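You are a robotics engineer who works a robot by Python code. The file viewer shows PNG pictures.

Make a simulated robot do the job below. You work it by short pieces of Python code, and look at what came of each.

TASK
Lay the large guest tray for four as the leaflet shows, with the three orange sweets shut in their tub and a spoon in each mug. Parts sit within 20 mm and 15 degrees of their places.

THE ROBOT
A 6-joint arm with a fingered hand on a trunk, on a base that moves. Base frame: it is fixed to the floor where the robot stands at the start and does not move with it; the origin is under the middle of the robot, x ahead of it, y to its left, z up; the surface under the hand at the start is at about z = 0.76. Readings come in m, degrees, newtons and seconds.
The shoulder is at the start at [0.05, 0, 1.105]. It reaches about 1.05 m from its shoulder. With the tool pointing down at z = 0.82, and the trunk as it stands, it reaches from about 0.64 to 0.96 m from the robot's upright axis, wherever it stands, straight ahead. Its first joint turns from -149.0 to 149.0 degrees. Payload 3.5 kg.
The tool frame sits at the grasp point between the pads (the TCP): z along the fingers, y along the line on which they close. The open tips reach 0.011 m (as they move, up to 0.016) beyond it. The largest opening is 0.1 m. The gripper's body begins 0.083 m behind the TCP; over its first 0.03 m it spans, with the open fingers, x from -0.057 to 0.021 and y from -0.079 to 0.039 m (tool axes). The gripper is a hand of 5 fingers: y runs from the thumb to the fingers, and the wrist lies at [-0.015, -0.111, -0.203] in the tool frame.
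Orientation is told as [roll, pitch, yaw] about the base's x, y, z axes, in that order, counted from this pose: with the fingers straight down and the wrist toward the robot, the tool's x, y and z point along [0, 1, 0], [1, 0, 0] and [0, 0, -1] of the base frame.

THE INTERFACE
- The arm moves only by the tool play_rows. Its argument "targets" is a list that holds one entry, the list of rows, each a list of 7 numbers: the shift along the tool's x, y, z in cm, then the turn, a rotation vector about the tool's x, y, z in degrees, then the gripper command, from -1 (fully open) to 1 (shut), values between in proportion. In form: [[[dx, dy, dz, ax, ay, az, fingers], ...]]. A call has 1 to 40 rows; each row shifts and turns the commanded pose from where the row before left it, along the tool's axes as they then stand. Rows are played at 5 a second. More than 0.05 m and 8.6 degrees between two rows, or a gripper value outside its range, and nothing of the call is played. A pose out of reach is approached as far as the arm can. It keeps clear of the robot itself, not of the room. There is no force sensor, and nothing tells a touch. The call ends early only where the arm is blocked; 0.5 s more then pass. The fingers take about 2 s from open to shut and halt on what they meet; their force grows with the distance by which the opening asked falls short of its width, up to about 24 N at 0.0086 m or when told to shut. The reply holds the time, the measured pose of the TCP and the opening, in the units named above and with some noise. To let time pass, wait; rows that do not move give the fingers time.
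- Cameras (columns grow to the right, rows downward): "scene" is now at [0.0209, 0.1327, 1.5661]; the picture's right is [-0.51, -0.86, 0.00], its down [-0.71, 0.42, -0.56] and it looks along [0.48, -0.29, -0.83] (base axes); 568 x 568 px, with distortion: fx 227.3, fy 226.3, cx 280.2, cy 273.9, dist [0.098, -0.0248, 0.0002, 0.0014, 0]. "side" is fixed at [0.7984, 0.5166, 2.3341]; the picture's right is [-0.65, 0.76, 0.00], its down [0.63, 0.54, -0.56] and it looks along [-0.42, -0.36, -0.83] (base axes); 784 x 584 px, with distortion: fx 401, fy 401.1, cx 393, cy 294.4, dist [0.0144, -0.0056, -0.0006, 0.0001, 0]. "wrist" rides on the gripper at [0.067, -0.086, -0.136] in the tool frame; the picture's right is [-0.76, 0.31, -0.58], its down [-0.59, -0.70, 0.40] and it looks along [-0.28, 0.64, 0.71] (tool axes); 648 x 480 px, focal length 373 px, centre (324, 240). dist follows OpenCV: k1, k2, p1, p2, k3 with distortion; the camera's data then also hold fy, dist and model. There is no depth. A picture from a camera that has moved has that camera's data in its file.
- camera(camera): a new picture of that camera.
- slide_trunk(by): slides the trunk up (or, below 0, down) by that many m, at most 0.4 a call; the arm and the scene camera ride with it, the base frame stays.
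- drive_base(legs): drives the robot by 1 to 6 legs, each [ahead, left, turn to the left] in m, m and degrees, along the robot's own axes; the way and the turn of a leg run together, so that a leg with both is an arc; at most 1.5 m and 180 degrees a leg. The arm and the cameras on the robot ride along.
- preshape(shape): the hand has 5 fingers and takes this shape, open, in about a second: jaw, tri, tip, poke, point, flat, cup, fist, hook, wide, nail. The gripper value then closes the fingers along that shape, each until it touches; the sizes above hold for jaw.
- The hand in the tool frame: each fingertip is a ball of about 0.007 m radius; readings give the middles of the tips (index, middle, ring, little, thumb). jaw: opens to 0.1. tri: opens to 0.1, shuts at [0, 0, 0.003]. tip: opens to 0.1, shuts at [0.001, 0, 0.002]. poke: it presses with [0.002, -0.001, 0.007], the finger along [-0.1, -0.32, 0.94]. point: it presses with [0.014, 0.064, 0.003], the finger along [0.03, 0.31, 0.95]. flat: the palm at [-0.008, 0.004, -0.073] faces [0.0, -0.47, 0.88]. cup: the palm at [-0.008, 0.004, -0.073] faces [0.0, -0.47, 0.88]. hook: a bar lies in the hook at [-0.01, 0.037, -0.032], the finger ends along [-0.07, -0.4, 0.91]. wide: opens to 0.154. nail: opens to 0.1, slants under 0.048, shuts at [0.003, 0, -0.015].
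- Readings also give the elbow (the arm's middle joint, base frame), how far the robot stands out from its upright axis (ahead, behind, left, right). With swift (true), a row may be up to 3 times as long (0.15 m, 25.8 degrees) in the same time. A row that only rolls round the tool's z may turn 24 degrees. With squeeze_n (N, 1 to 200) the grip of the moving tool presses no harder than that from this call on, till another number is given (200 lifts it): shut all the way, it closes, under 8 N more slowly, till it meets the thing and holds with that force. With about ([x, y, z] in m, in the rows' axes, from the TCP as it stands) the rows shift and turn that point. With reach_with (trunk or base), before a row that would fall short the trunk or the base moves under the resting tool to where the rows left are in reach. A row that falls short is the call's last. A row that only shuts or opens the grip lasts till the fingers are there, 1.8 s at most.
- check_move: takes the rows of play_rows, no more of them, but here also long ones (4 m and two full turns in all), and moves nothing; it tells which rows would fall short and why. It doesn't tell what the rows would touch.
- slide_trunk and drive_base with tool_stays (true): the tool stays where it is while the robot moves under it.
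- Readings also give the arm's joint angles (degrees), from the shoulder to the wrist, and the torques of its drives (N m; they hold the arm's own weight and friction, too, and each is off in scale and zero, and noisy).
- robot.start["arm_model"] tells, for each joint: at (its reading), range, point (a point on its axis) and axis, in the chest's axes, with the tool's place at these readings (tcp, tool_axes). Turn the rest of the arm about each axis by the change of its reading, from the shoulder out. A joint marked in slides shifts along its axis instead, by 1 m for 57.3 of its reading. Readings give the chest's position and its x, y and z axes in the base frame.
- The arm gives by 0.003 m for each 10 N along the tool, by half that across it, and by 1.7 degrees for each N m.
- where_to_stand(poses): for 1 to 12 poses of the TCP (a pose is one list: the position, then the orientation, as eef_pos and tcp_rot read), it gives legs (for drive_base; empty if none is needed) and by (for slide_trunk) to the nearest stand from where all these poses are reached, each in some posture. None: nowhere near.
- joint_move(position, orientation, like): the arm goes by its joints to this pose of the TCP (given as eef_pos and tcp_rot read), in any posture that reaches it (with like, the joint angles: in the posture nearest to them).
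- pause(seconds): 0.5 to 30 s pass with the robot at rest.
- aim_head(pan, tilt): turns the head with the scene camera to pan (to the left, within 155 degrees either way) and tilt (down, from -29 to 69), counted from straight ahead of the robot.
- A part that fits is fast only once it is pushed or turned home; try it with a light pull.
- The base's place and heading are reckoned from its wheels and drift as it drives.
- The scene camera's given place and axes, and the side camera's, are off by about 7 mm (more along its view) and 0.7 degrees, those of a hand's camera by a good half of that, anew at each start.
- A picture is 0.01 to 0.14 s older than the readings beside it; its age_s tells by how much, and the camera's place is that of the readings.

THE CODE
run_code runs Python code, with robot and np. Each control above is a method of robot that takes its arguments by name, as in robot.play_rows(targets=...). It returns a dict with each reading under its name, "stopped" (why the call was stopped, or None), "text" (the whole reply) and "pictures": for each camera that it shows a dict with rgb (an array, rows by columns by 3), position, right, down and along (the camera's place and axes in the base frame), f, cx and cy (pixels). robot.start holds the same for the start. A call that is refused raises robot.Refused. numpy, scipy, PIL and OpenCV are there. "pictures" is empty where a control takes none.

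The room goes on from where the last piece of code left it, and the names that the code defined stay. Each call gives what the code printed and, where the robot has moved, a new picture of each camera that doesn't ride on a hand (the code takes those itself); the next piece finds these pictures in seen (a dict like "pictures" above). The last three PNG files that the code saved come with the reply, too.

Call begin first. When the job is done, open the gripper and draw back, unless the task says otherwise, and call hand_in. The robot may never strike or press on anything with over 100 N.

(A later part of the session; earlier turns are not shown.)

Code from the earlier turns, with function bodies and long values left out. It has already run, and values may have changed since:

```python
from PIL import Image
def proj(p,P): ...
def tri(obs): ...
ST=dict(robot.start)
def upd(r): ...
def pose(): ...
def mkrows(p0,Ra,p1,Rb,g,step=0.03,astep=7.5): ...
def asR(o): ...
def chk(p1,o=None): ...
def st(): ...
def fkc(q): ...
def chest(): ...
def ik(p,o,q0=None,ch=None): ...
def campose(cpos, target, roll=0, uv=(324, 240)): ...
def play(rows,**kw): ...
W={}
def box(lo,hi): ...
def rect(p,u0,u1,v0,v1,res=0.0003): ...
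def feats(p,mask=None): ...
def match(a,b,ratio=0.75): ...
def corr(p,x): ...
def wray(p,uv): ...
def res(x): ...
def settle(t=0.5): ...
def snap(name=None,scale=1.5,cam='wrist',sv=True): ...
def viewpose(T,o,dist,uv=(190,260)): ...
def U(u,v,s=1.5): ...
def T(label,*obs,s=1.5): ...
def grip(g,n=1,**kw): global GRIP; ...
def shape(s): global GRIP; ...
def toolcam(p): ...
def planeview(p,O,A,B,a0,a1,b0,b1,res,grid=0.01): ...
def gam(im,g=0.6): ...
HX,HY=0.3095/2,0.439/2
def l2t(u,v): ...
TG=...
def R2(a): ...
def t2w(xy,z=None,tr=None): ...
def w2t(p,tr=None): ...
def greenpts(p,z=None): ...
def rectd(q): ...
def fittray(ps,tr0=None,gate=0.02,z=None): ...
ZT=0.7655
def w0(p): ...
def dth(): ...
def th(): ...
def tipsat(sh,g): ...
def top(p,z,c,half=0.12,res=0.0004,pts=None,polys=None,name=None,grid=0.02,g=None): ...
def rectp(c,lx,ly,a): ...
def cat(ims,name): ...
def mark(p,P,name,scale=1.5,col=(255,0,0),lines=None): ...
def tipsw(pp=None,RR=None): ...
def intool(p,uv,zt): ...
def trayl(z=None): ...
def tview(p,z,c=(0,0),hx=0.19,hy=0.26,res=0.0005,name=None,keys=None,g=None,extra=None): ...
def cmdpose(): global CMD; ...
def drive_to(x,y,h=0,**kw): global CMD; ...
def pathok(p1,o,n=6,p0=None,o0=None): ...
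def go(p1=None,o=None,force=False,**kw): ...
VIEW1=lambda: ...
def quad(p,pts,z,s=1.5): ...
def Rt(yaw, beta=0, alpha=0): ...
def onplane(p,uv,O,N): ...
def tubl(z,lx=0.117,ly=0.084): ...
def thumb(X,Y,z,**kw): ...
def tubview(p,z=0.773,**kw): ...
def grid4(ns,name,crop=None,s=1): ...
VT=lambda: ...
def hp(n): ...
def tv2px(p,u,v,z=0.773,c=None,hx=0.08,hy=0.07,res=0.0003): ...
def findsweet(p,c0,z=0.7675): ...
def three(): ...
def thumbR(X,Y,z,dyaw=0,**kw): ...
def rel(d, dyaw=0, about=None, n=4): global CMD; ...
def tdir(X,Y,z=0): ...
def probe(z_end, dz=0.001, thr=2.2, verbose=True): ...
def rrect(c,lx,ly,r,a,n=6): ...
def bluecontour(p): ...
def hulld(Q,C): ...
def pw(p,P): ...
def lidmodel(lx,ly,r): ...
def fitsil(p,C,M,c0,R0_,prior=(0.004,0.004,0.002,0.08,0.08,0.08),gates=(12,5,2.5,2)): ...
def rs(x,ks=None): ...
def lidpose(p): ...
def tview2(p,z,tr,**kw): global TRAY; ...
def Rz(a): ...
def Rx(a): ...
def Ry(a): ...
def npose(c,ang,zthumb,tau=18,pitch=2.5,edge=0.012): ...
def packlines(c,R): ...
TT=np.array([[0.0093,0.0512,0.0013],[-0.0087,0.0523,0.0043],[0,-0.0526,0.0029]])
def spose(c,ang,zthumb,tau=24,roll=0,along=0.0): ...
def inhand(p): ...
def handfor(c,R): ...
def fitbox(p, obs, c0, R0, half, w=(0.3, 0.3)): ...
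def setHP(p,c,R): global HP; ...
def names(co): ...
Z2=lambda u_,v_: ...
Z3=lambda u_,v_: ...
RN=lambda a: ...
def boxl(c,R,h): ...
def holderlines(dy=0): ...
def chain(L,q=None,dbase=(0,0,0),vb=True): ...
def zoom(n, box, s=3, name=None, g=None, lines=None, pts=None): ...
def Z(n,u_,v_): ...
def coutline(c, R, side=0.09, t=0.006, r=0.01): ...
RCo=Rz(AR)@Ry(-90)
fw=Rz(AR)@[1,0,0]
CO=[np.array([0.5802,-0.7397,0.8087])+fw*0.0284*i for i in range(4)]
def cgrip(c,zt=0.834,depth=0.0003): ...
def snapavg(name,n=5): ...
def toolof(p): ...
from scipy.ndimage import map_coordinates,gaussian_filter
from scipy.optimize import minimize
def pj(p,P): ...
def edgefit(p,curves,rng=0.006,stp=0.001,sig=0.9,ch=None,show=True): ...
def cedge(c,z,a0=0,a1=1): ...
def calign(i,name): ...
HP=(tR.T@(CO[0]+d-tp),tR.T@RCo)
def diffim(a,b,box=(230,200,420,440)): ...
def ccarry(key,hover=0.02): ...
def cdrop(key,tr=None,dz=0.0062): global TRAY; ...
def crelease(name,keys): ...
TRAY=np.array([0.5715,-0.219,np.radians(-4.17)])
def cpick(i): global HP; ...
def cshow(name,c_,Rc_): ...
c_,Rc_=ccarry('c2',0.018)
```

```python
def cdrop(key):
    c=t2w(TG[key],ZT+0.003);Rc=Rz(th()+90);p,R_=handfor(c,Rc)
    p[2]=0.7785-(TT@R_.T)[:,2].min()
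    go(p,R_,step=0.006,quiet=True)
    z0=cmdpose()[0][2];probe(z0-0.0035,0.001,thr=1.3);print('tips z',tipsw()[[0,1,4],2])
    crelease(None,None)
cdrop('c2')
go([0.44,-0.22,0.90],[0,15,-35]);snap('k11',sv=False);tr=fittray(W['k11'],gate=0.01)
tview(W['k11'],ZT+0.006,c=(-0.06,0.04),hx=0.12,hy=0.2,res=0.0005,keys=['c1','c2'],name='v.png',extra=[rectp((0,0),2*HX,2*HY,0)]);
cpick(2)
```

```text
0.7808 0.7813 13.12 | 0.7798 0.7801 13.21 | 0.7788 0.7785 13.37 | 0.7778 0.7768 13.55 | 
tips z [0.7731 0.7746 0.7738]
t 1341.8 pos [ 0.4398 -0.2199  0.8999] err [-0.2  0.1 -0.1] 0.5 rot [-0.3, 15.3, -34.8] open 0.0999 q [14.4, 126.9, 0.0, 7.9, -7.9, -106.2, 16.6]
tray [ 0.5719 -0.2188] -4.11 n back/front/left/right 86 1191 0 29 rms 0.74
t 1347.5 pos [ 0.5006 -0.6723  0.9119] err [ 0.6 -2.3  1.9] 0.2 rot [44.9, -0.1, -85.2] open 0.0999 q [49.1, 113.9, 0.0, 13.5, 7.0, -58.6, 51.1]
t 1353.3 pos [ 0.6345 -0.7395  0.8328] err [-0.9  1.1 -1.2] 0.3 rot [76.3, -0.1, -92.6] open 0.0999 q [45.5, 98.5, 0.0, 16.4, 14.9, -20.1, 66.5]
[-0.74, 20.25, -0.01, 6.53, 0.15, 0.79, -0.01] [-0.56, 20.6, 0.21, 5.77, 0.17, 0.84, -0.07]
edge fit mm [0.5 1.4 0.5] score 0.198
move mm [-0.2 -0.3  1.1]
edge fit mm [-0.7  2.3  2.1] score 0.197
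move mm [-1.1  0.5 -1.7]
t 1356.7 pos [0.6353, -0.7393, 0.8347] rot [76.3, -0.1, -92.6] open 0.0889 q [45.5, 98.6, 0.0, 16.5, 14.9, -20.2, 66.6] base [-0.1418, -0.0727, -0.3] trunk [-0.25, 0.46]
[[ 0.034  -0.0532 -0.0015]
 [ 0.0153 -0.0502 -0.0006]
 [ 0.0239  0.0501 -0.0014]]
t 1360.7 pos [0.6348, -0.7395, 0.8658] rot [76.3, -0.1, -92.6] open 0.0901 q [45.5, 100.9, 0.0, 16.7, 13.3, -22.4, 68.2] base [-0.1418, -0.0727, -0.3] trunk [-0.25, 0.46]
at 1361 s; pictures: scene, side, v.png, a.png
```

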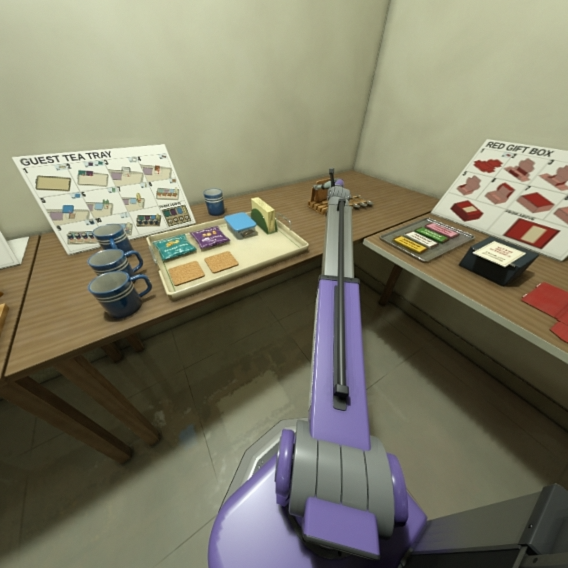

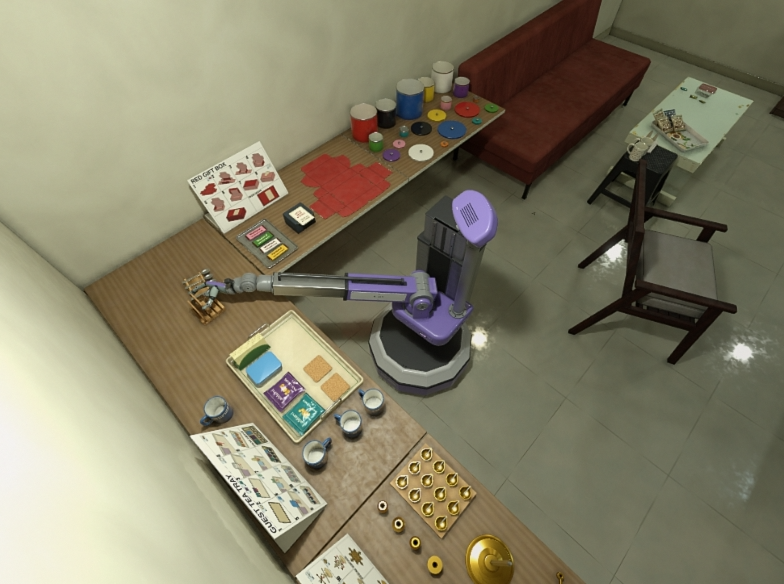

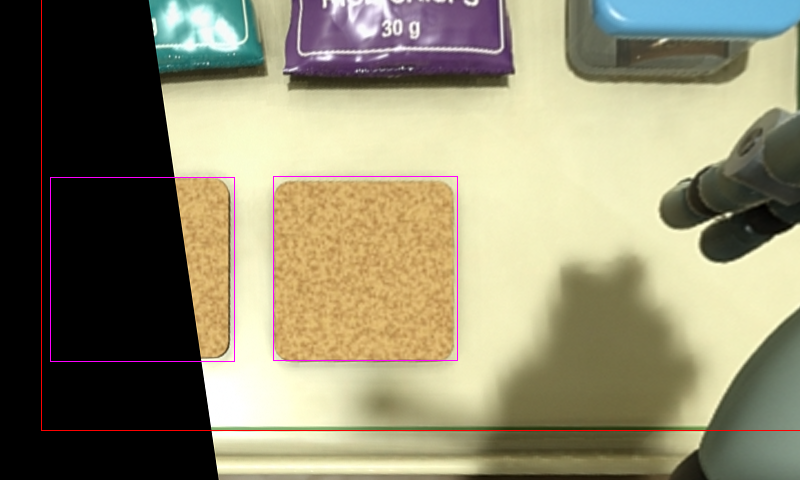

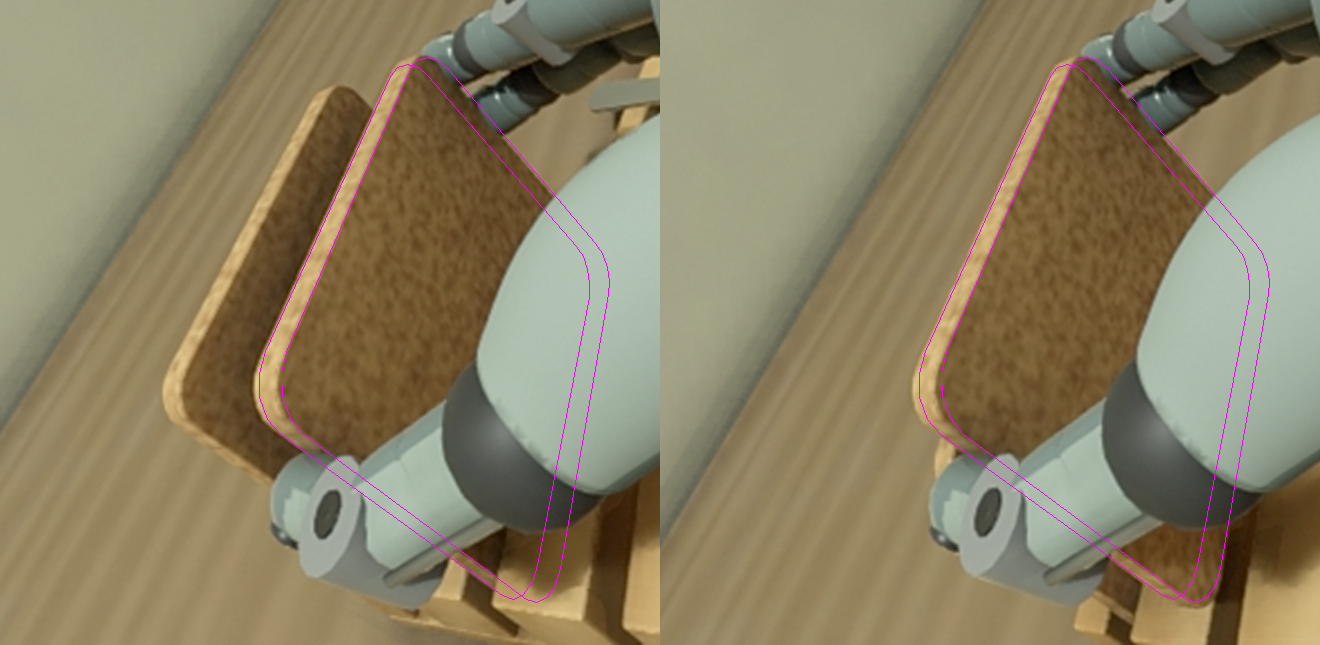

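```python
c_,Rc_=ccarry('c3',0.018);cshow('k9',c_,Rc_)
```

```text
t 1376.9 pos [0.4949, -0.2432, 0.7888] rot [-13.6, 0.0, -4.1] open 0.0877 q [14.6, 115.4, 0.0, 3.8, -4.4, -76.6, -15.5] base [-0.1418, -0.0727, -0.3] trunk [-0.25, 0.46]
at 1377 s; pictures: scene, side, a.png
```

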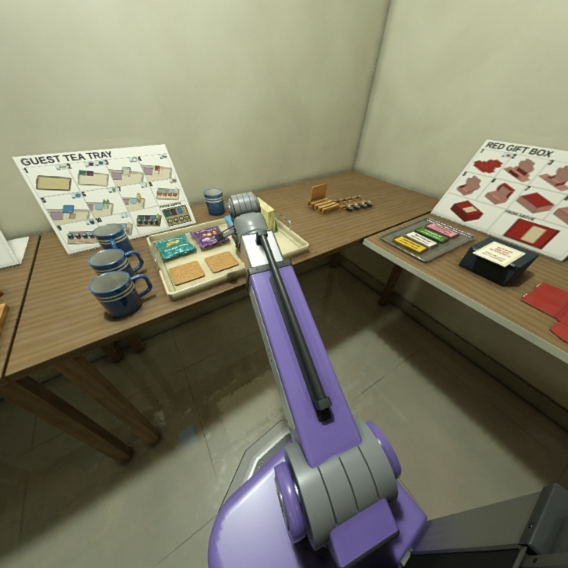

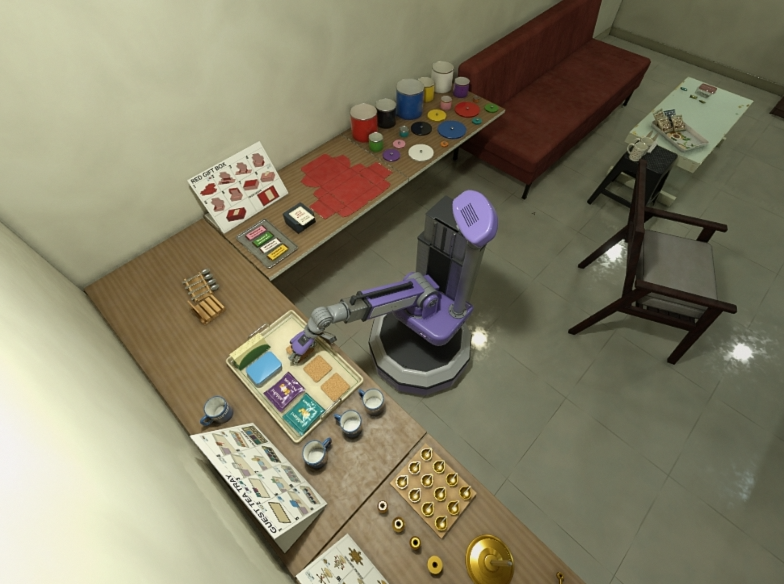

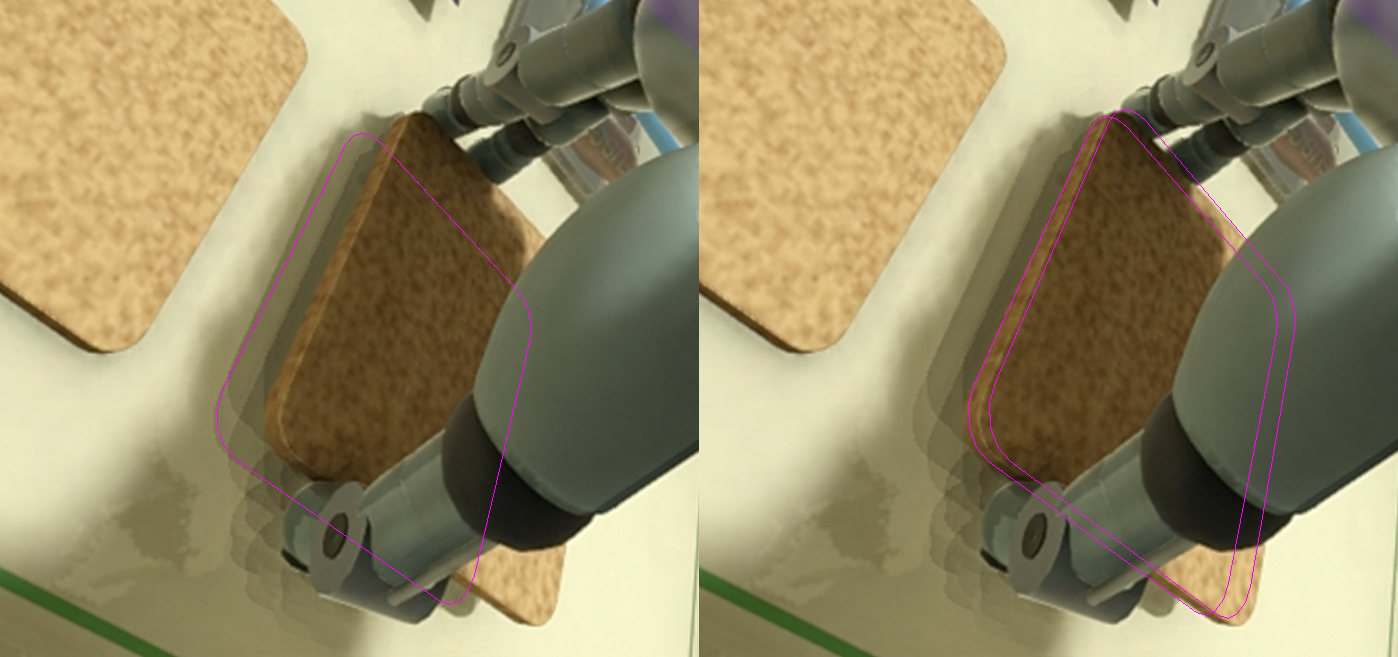

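```python
cdrop('c3')
go([0.44,-0.32,0.90],[0,15,-35]);snap('k11',sv=False);tr=fittray(W['k11'],gate=0.01)
tview(W['k11'],ZT+0.006,c=(-0.06,-0.06),hx=0.12,hy=0.2,res=0.0005,keys=['c2','c3','c4'],name='v.png',extra=[rectp((0,0),2*HX,2*HY,0)]);
_cal=calign
def calign(i,name):
    d,mv=_cal(i,name);return d,mv*[0.5,1,0.5]
cpick(3)
```

```text
0.7812 0.78 13.44 | 0.7802 0.7795 13.62 | 0.7792 0.7776 13.67 | 0.7782 0.7777 13.03 | 
tips z [0.7746 0.7757 0.7746]
t 1392.1 pos [ 0.4395 -0.319   0.8994] err [-0.5  1.  -0.6] 0.2 rot [0.1, 15.1, -35.1] open 0.0996 q [25.0, 125.1, 0.0, 9.4, -3.8, -103.4, 8.5]
tray [ 0.5719 -0.219 ] -4.08 n back/front/left/right 16 1159 0 202 rms 0.72
t 1394.5 pos [ 0.4669 -0.5205  0.9293] err [-3.1 -0.5 -0.7] 0.4 rot [5.0, -0.2, -40.4] open 0.0996 q [41.1, 122.1, 0.0, 13.1, 4.5, -84.8, 2.0]
t 1403.1 pos [ 0.662  -0.7429  0.8338] err [-1.8 -1.  -0.2] 0.2 rot [76.0, 0.0, -92.4] open 0.0996 q [44.3, 98.4, 0.0, 17.7, 11.8, -19.9, 69.5]
[-0.61, 20.42, 0.04, 5.87, 0.11, 0.85, -0.11] [-0.33, 21.03, -0.04, 5.74, 0.06, 0.84, -0.09]
edge fit mm [ 0.   2.7 -0.1] score 0.146
move mm [-0.4  1.4  1.1]
edge fit mm [-2.9  4.1  3.6] score 0.144
move mm [-2.9  2.4 -1.5]
t 1406.3 pos [0.6632, -0.74, 0.8347] rot [76.0, 0.0, -92.4] open 0.079 q [44.2, 98.4, 0.0, 17.6, 11.6, -19.9, 69.8] base [-0.1418, -0.0727, -0.3] trunk [-0.25, 0.46]
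[[ 0.0315 -0.0537 -0.004 ]
 [ 0.0133 -0.0529 -0.0012]
 [ 0.0224  0.0474 -0.0027]]
Traceback (most recent call last):
  File "code151", line 7, in <module>
    cpick(3)
    ~~~~~^^^
  File "code147", line 14, in cpick
    assert ST['opening']>0.086
           ^^^^^^^^^^^^^^^^^^^
AssertionError
at 1406 s; pictures: scene, side, v.png
```

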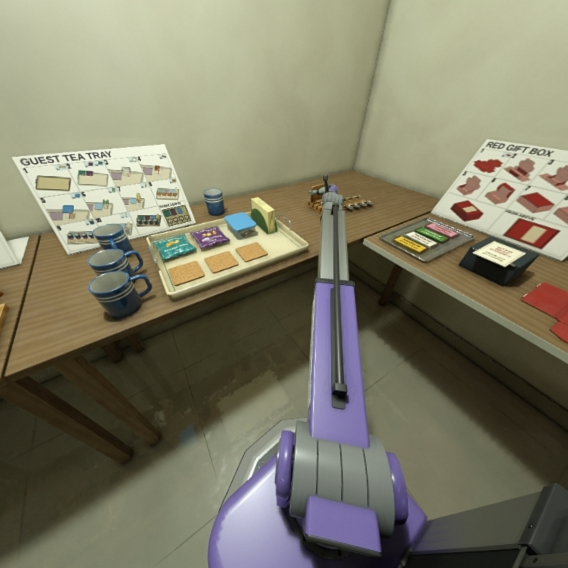

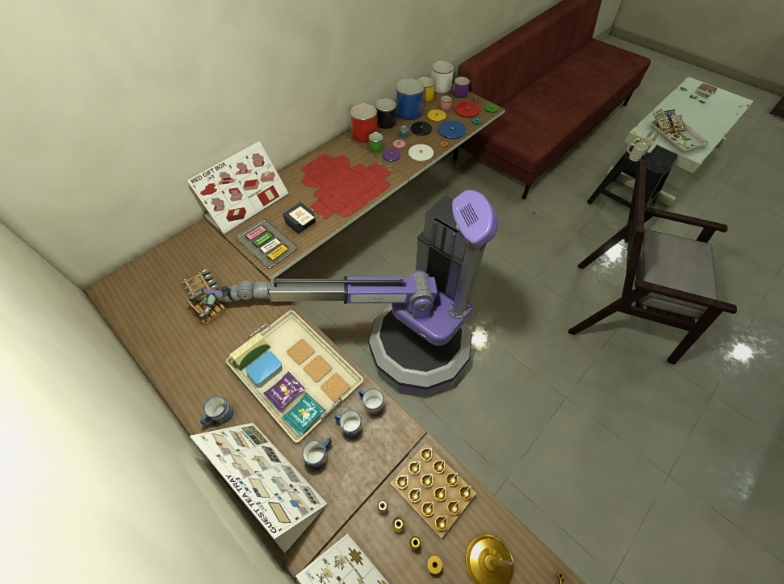

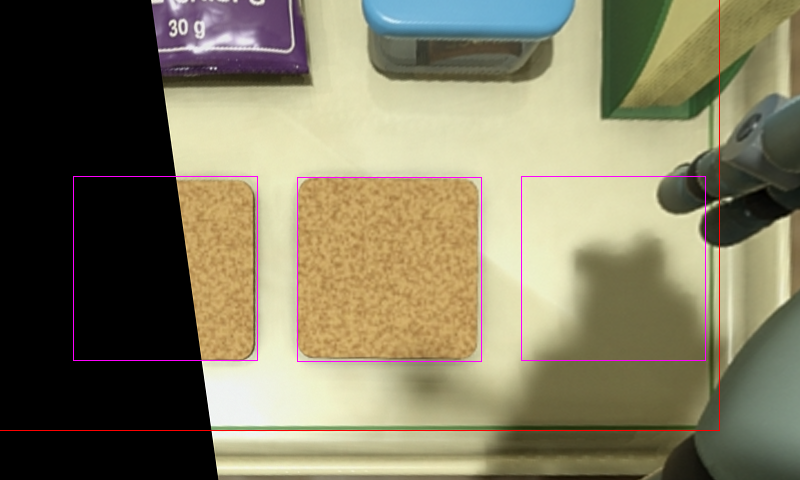

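```python
snap('k6',sv=False);print(ST['fingertips'],ST['opening'])
a=zoom('k4',(300,250,700,720),1.8,None,g=0.75);b=zoom('k6',(300,250,700,720),1.8,None,g=0.75)
Image.fromarray(np.hstack([a,b])).save('a.png')
```

```text
[[0.0088, 0.051, 0.0012], [-0.0095, 0.0502, 0.0029], [-0.023, -0.0201, -0.0538], [-0.0312, -0.0181, -0.0616], [-0.0002, -0.0501, 0.0025]] 0.079
at 1406 s; pictures: a.png
```

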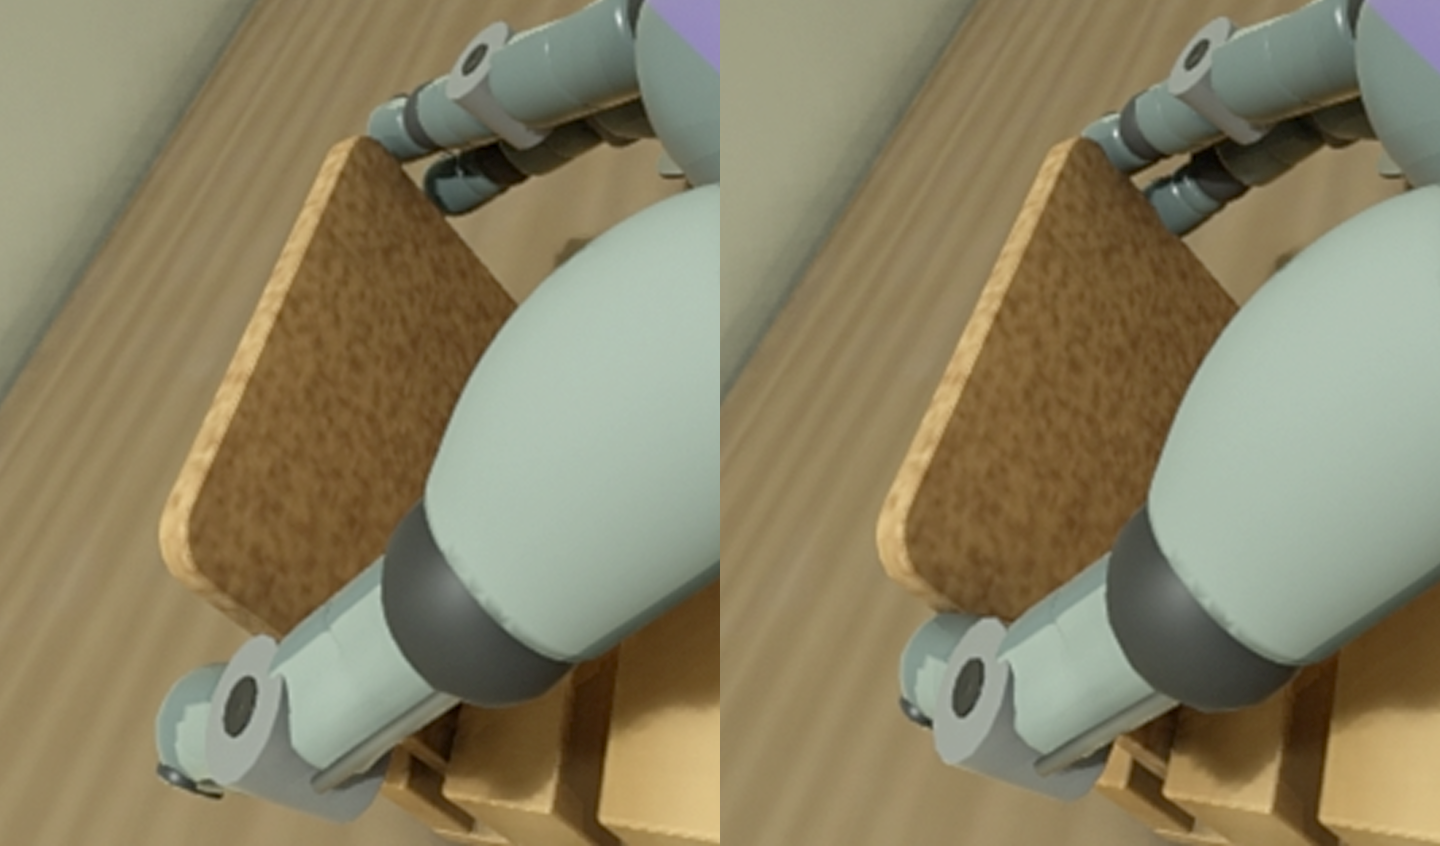

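```python
pg,Rg=cgrip(CO[3]);HP=(Rg.T@(CO[3]-pg),Rg.T@RCo)
grip(-0.6,n=3,squeeze_n=6);st()
rel([0,0,0.008],n=4);snap('k7',sv=False);st();robot.pause(seconds=1);settle();snap('k8',sv=False);print(ST['fingertips'])
ims=[]
for n in ['k6','k8']:
    W['tmp']=toolcam(W[n]);ims.append(zoom('tmp',(220,290,660,720),1.5,None,g=0.75,lines=coutline(*HP)))
Image.fromarray(np.hstack(ims)).save('a.png')
```

```text
t 1407.6 pos [0.6632, -0.74, 0.8347] rot [76.0, 0.0, -92.4] open 0.0864 q [44.2, 98.4, 0.0, 17.6, 11.5, -19.9, 69.9] base [-0.1418, -0.0727, -0.3] trunk [-0.25, 0.46]
t 1409.2 pos [0.6638, -0.7407, 0.843] rot [76.0, 0.0, -92.4] open 0.0864 q [44.1, 99.0, 0.0, 17.7, 11.1, -20.5, 70.3] base [-0.1418, -0.0727, -0.3] trunk [-0.25, 0.46]
[[0.0093, 0.0521, 0.0015], [-0.0091, 0.0502, 0.004], [-0.0234, -0.0194, -0.0549], [-0.0323, -0.017, -0.0612], [-0.0002, -0.0501, 0.0025]]
at 1411 s; pictures: scene, side, a.png
```

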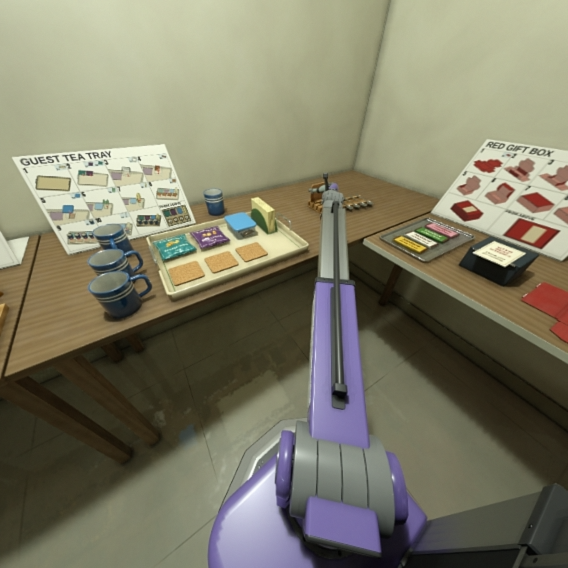

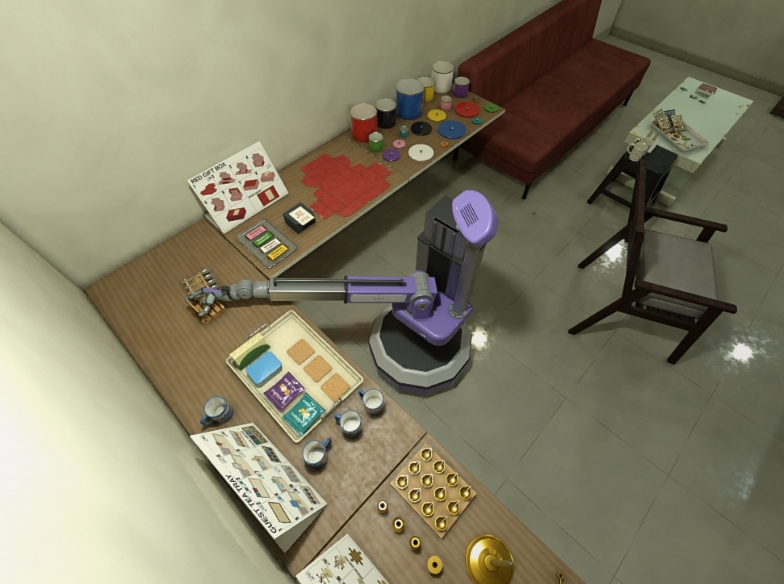

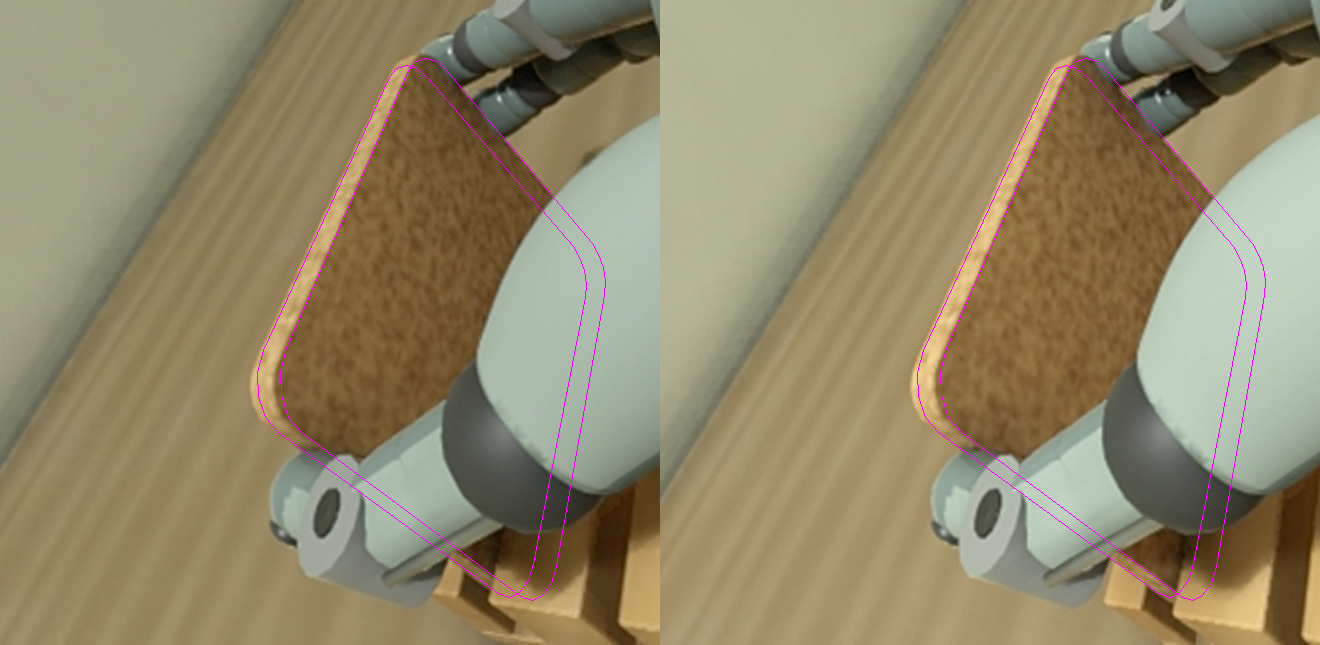

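```python
rel([0,0,0.024],n=8);st();assert ST['opening']>0.085
c_,Rc_=ccarry('c4',0.018);cshow('k9',c_,Rc_);print(w2t(tipsw()[:,:2]).round(3))
```

```text
t 1413.1 pos [0.6635, -0.7401, 0.8655] rot [76.0, 0.0, -92.4] open 0.0861 q [44.2, 100.7, 0.0, 17.9, 10.5, -22.1, 71.0] base [-0.1418, -0.0727, -0.3] trunk [-0.25, 0.46]
t 1427.8 pos [0.4877, -0.3536, 0.7883] rot [-13.9, 0.1, -3.9] open 0.0854 q [26.5, 114.0, 0.0, 5.4, 3.2, -75.0, -27.1] base [-0.1418, -0.0727, -0.3] trunk [-0.25, 0.46]
[[-0.022 -0.132]
 [-0.024 -0.15 ]
 [-0.093 -0.15 ]
 [-0.091 -0.157]
 [-0.123 -0.141]]
at 1428 s; pictures: scene, side, a.png
```

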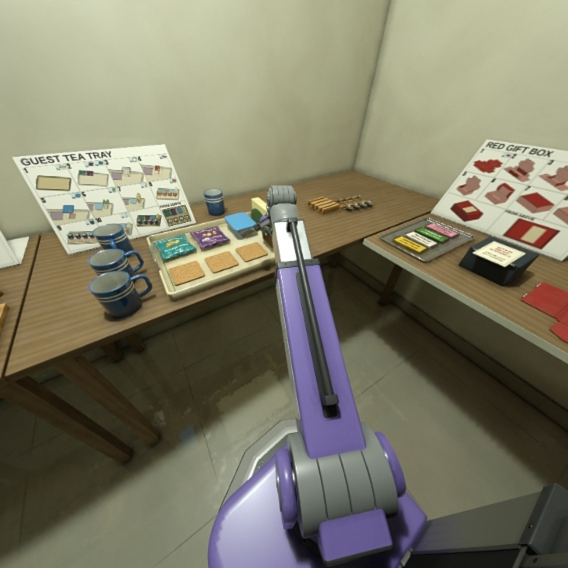

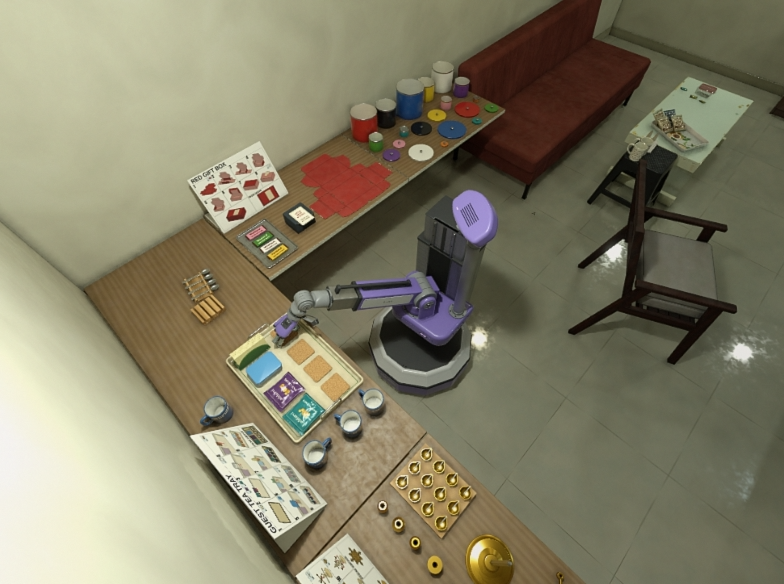

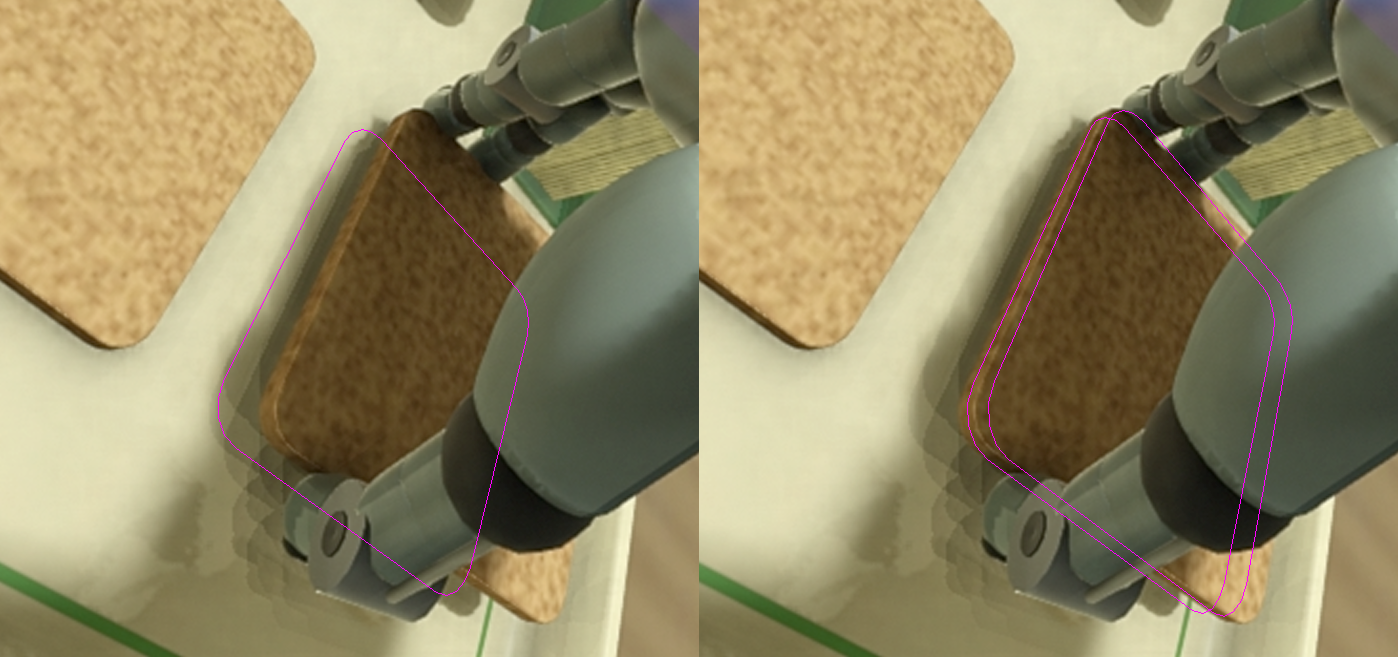

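```python
cdrop('c4')
go([0.43,-0.38,0.92],[0,18,-40]);snap('k12',sv=False);tr=fittray(W['k12'],gate=0.01)
go([0.43,-0.16,0.92],[0,16,-38]);snap('k13',sv=False);tr2=fittray(W['k13'],gate=0.01)
a=tview2(W['k13'],ZT+0.006,np.r_[tr2[0],TRAY[1],tr2[2]],c=(-0.06,0.11),hx=0.12,hy=0.13,res=0.0004,keys=['c1','c2','c3','c4'])
b=tview2(W['k12'],ZT+0.006,tr,c=(-0.06,-0.11),hx=0.12,hy=0.13,res=0.0004,keys=['c1','c2','c3','c4'])
Image.fromarray(np.hstack([a,b])).save('v.png')
```

```text
0.7811 0.781 14.31 | 0.7801 0.7797 14.36 | 0.7791 0.7778 13.86 | 0.7781 0.7774 13.84 | 
tips z [0.774  0.7755 0.7747]
t 1443.8 pos [ 0.4294 -0.3797  0.9201] err [-0.6  0.3  0.1] 0.6 rot [-0.4, 17.8, -40.5] open 0.0992 q [30.7, 125.2, 0.0, 11.5, -3.5, -106.2, 7.9]
tray [ 0.5721 -0.2171] -4.05 n back/front/left/right 0 750 0 436 rms 0.74
t 1446.6 pos [ 0.4303 -0.1602  0.9199] err [ 0.3 -0.2 -0.1] 0.2 rot [0.0, 16.2, -37.9] open 0.0992 q [7.8, 129.4, 0.0, 7.8, -11.0, -110.9, 24.4]
tray [ 0.5724 -0.2191] -4.06 n back/front/left/right 62 1226 0 0 rms 0.82
at 1447 s; pictures: scene, side, v.png
```

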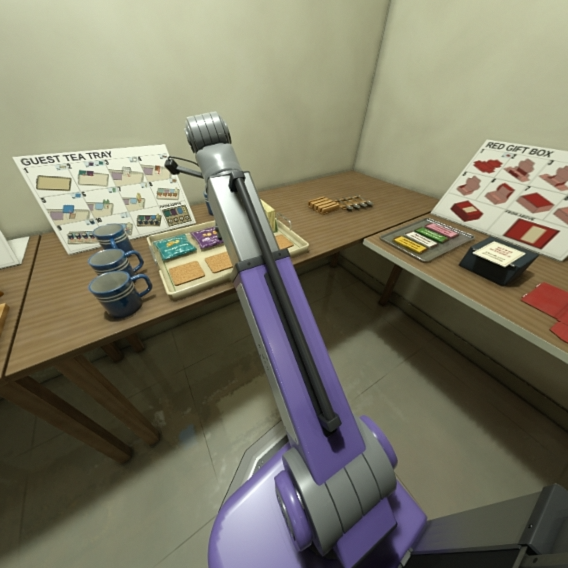

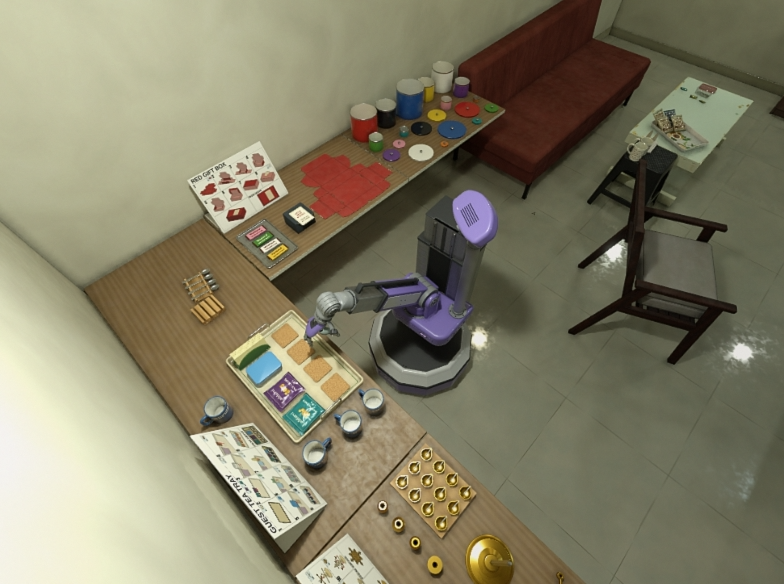

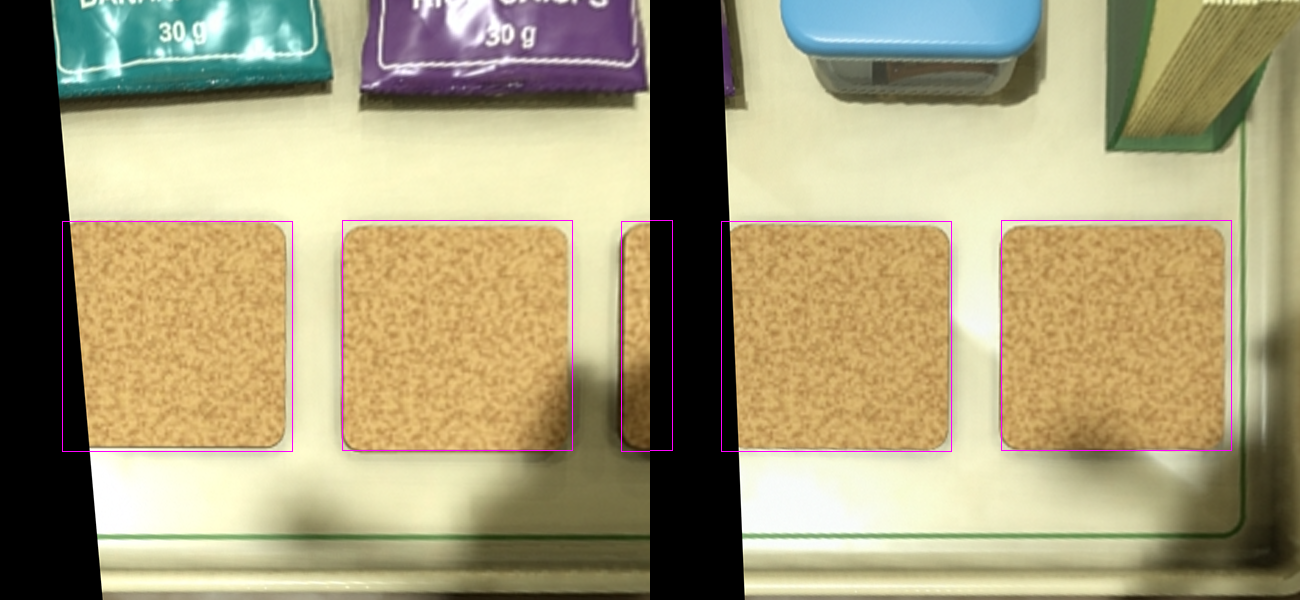

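```python
calign=_cal
go([0.47,-0.12,0.98],Rt(-35,0))
r=upd(robot.slide_trunk(by=0.35,tool_stays=True));settle();CMD=None;st()
drive_to(-0.115,-0.04,0)
views={'m1':([0.46,0.03,0.98],[0,20,-30]),'m2':([0.60,0.02,0.98],[0,25,-35]),'m3':([0.50,-0.14,0.95],[0,25,-35])}
for k,(p,o) in views.items(): print(k,ik(p,o))
for k,(p,o) in views.items(): go(p,o);snap(k)
fittray(W['m3']);fittray([W['m1'],W['m2'],W['m3']])
```

```text
t 1448.1 pos [ 0.4696 -0.1201  0.9795] err [-0.4 -0.1 -0.5] 0.1 rot [0.0, 0.0, -35.1] open 0.0992 q [-1.2, 132.9, 0.0, 8.6, -21.3, -100.8, 26.1]
t 1453.1 pos [0.4704, -0.1199, 0.9792] rot [0.0, 0.0, -35.1] open 0.0992 q [-1.1, 111.3, 0.0, 0.9, -21.2, -80.6, 33.8] base [-0.1418, -0.0727, -0.3] trunk [-0.5, 0.21]
t 1454.5 pos [0.4957, -0.0841, 0.9797] rot [-0.1, 0.0, -34.9] open 0.0992 q [-1.1, 111.3, 0.0, 0.8, -21.2, -80.6, 33.8] base [-0.1188, -0.0434, 0.0] trunk [-0.498, 0.212]
m1 (array([ -9.0148, 112.6868,   0.    ,   3.0886, -10.7904, -99.1848,  36.1583]), np.float64(3.6567311143339144e-14))
m2 (array([ -5.2014, 107.854 ,   0.    ,  11.3912,  -7.8357, -98.5692,  38.5383]), np.float64(2.298916036451997e-14))
m3 (array([ 10.5568, 107.8762,   0.    ,   5.7544,  -5.0108, -96.9023,  23.499 ]), np.float64(1.319389287880981e-14))
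t 1456.6 pos [0.4612 0.029  0.9797] err [ 1.2 -1.  -0.3] 0.2 rot [-0.1, 20.2, -30.1] open 0.0992 q [-8.9, 112.7, 0.0, 3.2, -10.7, -99.3, 36.0]
t 1459.2 pos [0.6006 0.018  0.9788] err [ 0.6 -2.  -1.2] 0.3 rot [0.3, 25.0, -34.7] open 0.0992 q [-5.0, 107.9, 0.0, 11.4, -7.5, -98.4, 38.3]
t 1462.0 pos [ 0.4979 -0.1404  0.9518] err [-2.1 -0.4  1.8] 0.1 rot [0.0, 25.1, -35.1] open 0.0992 q [10.6, 108.1, 0.0, 5.8, -5.0, -97.1, 23.3]
tray [ 0.5722 -0.2175] -4.01 n back/front/left/right 132 914 505 1 rms 0.85
tray [ 0.5709 -0.2184] -4.34 n back/front/left/right 273 1710 792 1 rms 1.14
at 1462 s; pictures: scene, side, m1.png, m2.png, m3.png
```

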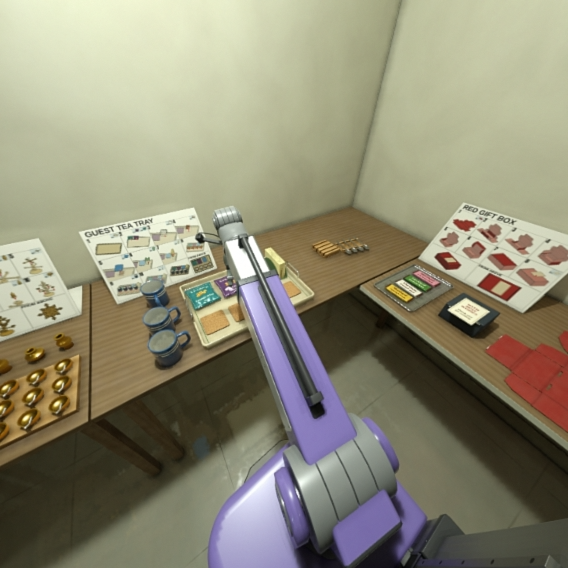

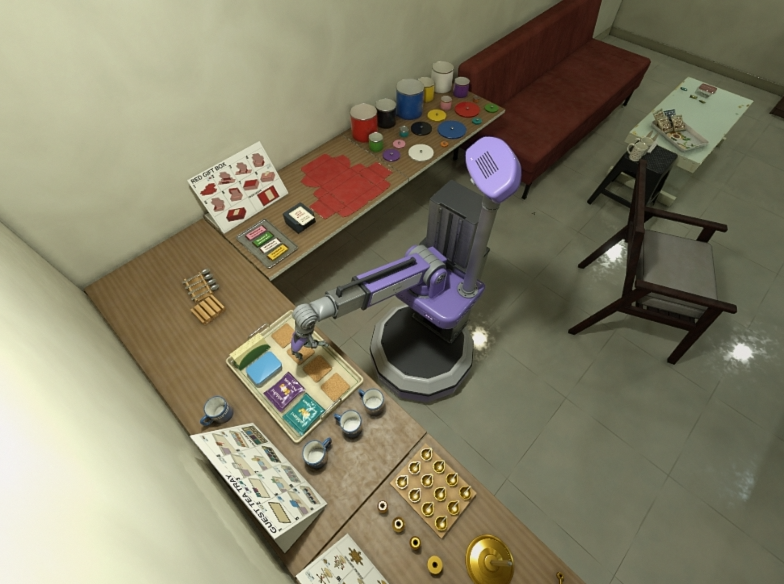

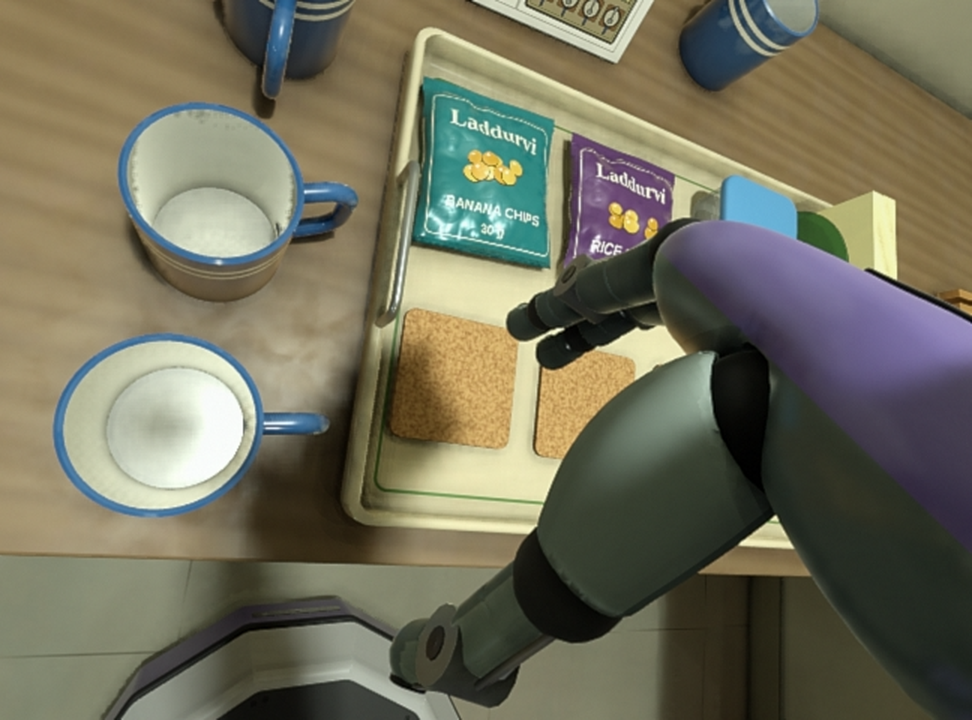

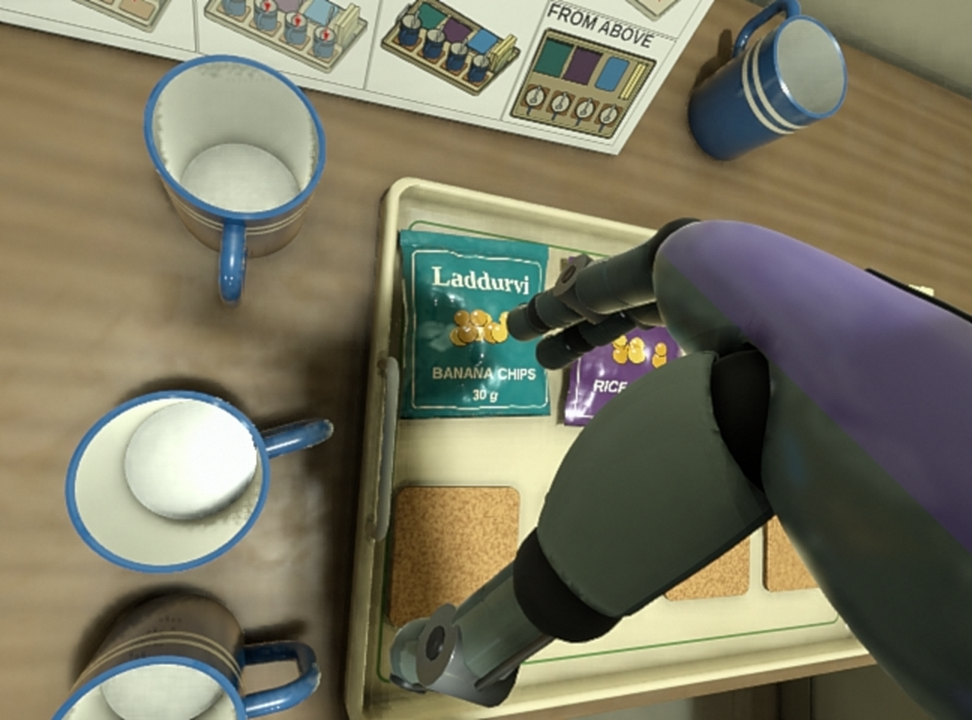

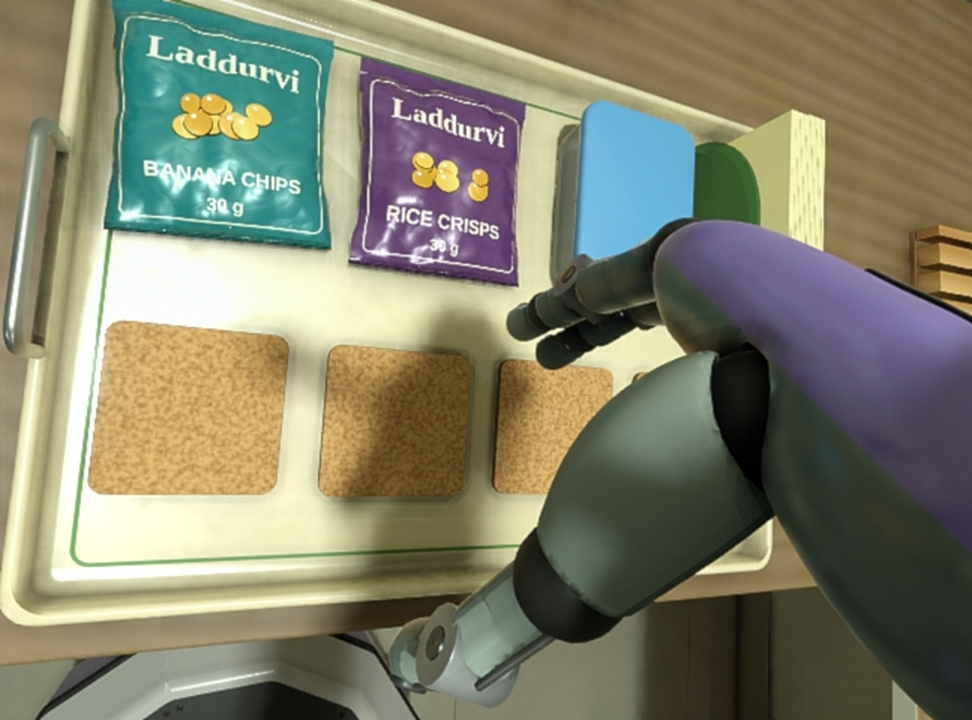

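```python
def blue(p):
    I=p['rgb'].astype(float);return (I[...,2]-I[...,0])/(I.sum(2)+30)*3
def circ(c,r,n=72):
    a=np.linspace(0,2*np.pi,n,endpoint=False);return np.array(c)+np.c_[r*np.cos(a),r*np.sin(a),0*a]
def rimfit(ps_,c0,r0=0.0362,free=(1,1,0,0),rng=0.02,show=True):
    Bs=[gaussian_filter(blue(p),0.8) for p in ps_]
    def sc(x):
        s=0
        for p,B in zip(ps_,Bs):
            o=pj(p,circ(x[:3],x[3]+0.0011));i=pj(p,circ(x[:3],x[3]-0.0011))
            s+=np.clip(map_coordinates(B,o.T[::-1],order=1)-map_coordinates(B,i.T[::-1],order=1),-0.1,0.5).mean()
        return s/len(ps_)
    x0=np.r_[c0,r0];a=np.arange(-rng,rng+1e-9,0.0012)
    best=max(((sc(x0+[i,j,0,0]),i,j) for i in a for j in a));x0=x0+[best[1],best[2],0,0]
    k=np.array(free,bool)
    def f(y):
        x=x0.copy();x[k]+=y/1000;return -sc(x)
    r=minimize(f,np.zeros(k.sum()),method='Nelder-Mead',options=dict(initial_simplex=np.r_[np.zeros((1,k.sum())),np.eye(k.sum())*1.0]))
    x=x0.copy();x[k]+=r.x/1000
    if show: print('rim',x.round(4),round(-r.fun,3))
    return x
xb=rimfit([W['m1'],W['m2']],[0.585,0.122,0.857],free=(1,1,1,1))
rimfit([W['m1']],xb[:3],xb[3],free=(1,1,1,0));rimfit([W['m2']],xb[:3],xb[3],free=(1,1,1,0))
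xc=rimfit([W['m1']],[0.47,0.13,xb[2]],xb[3]);xa=rimfit([W['m2']],[0.755,0.105,xb[2]],xb[3])
T('B handle tip',('m1',357,200),('m2',333,429))
ims=[]
for n,x in [('m1',xc),('m1',xb),('m2',xb),('m2',xa)]:
    ims.append(top(W[n],xb[2]-0.015,x[:2],half=0.09,res=0.0003,polys=[circ(x[:3],0.0395)[:,:2]]))
Image.fromarray(np.vstack([np.hstack(ims[:2]),np.hstack(ims[2:])])).save('a.png')
```

```text
rim [0.5812 0.1206 0.8564 0.0365] 0.494
rim [0.5813 0.1196 0.8568 0.0365] 0.497
rim [0.5813 0.1208 0.8573 0.0365] 0.493
rim [0.4668 0.128  0.8564 0.0365] 0.5
rim [0.7412 0.0971 0.8564 0.0365] 0.5
B handle tip [0.5999 0.0488 0.8306] [0.1 0.1]
at 1462 s; pictures: a.png
```

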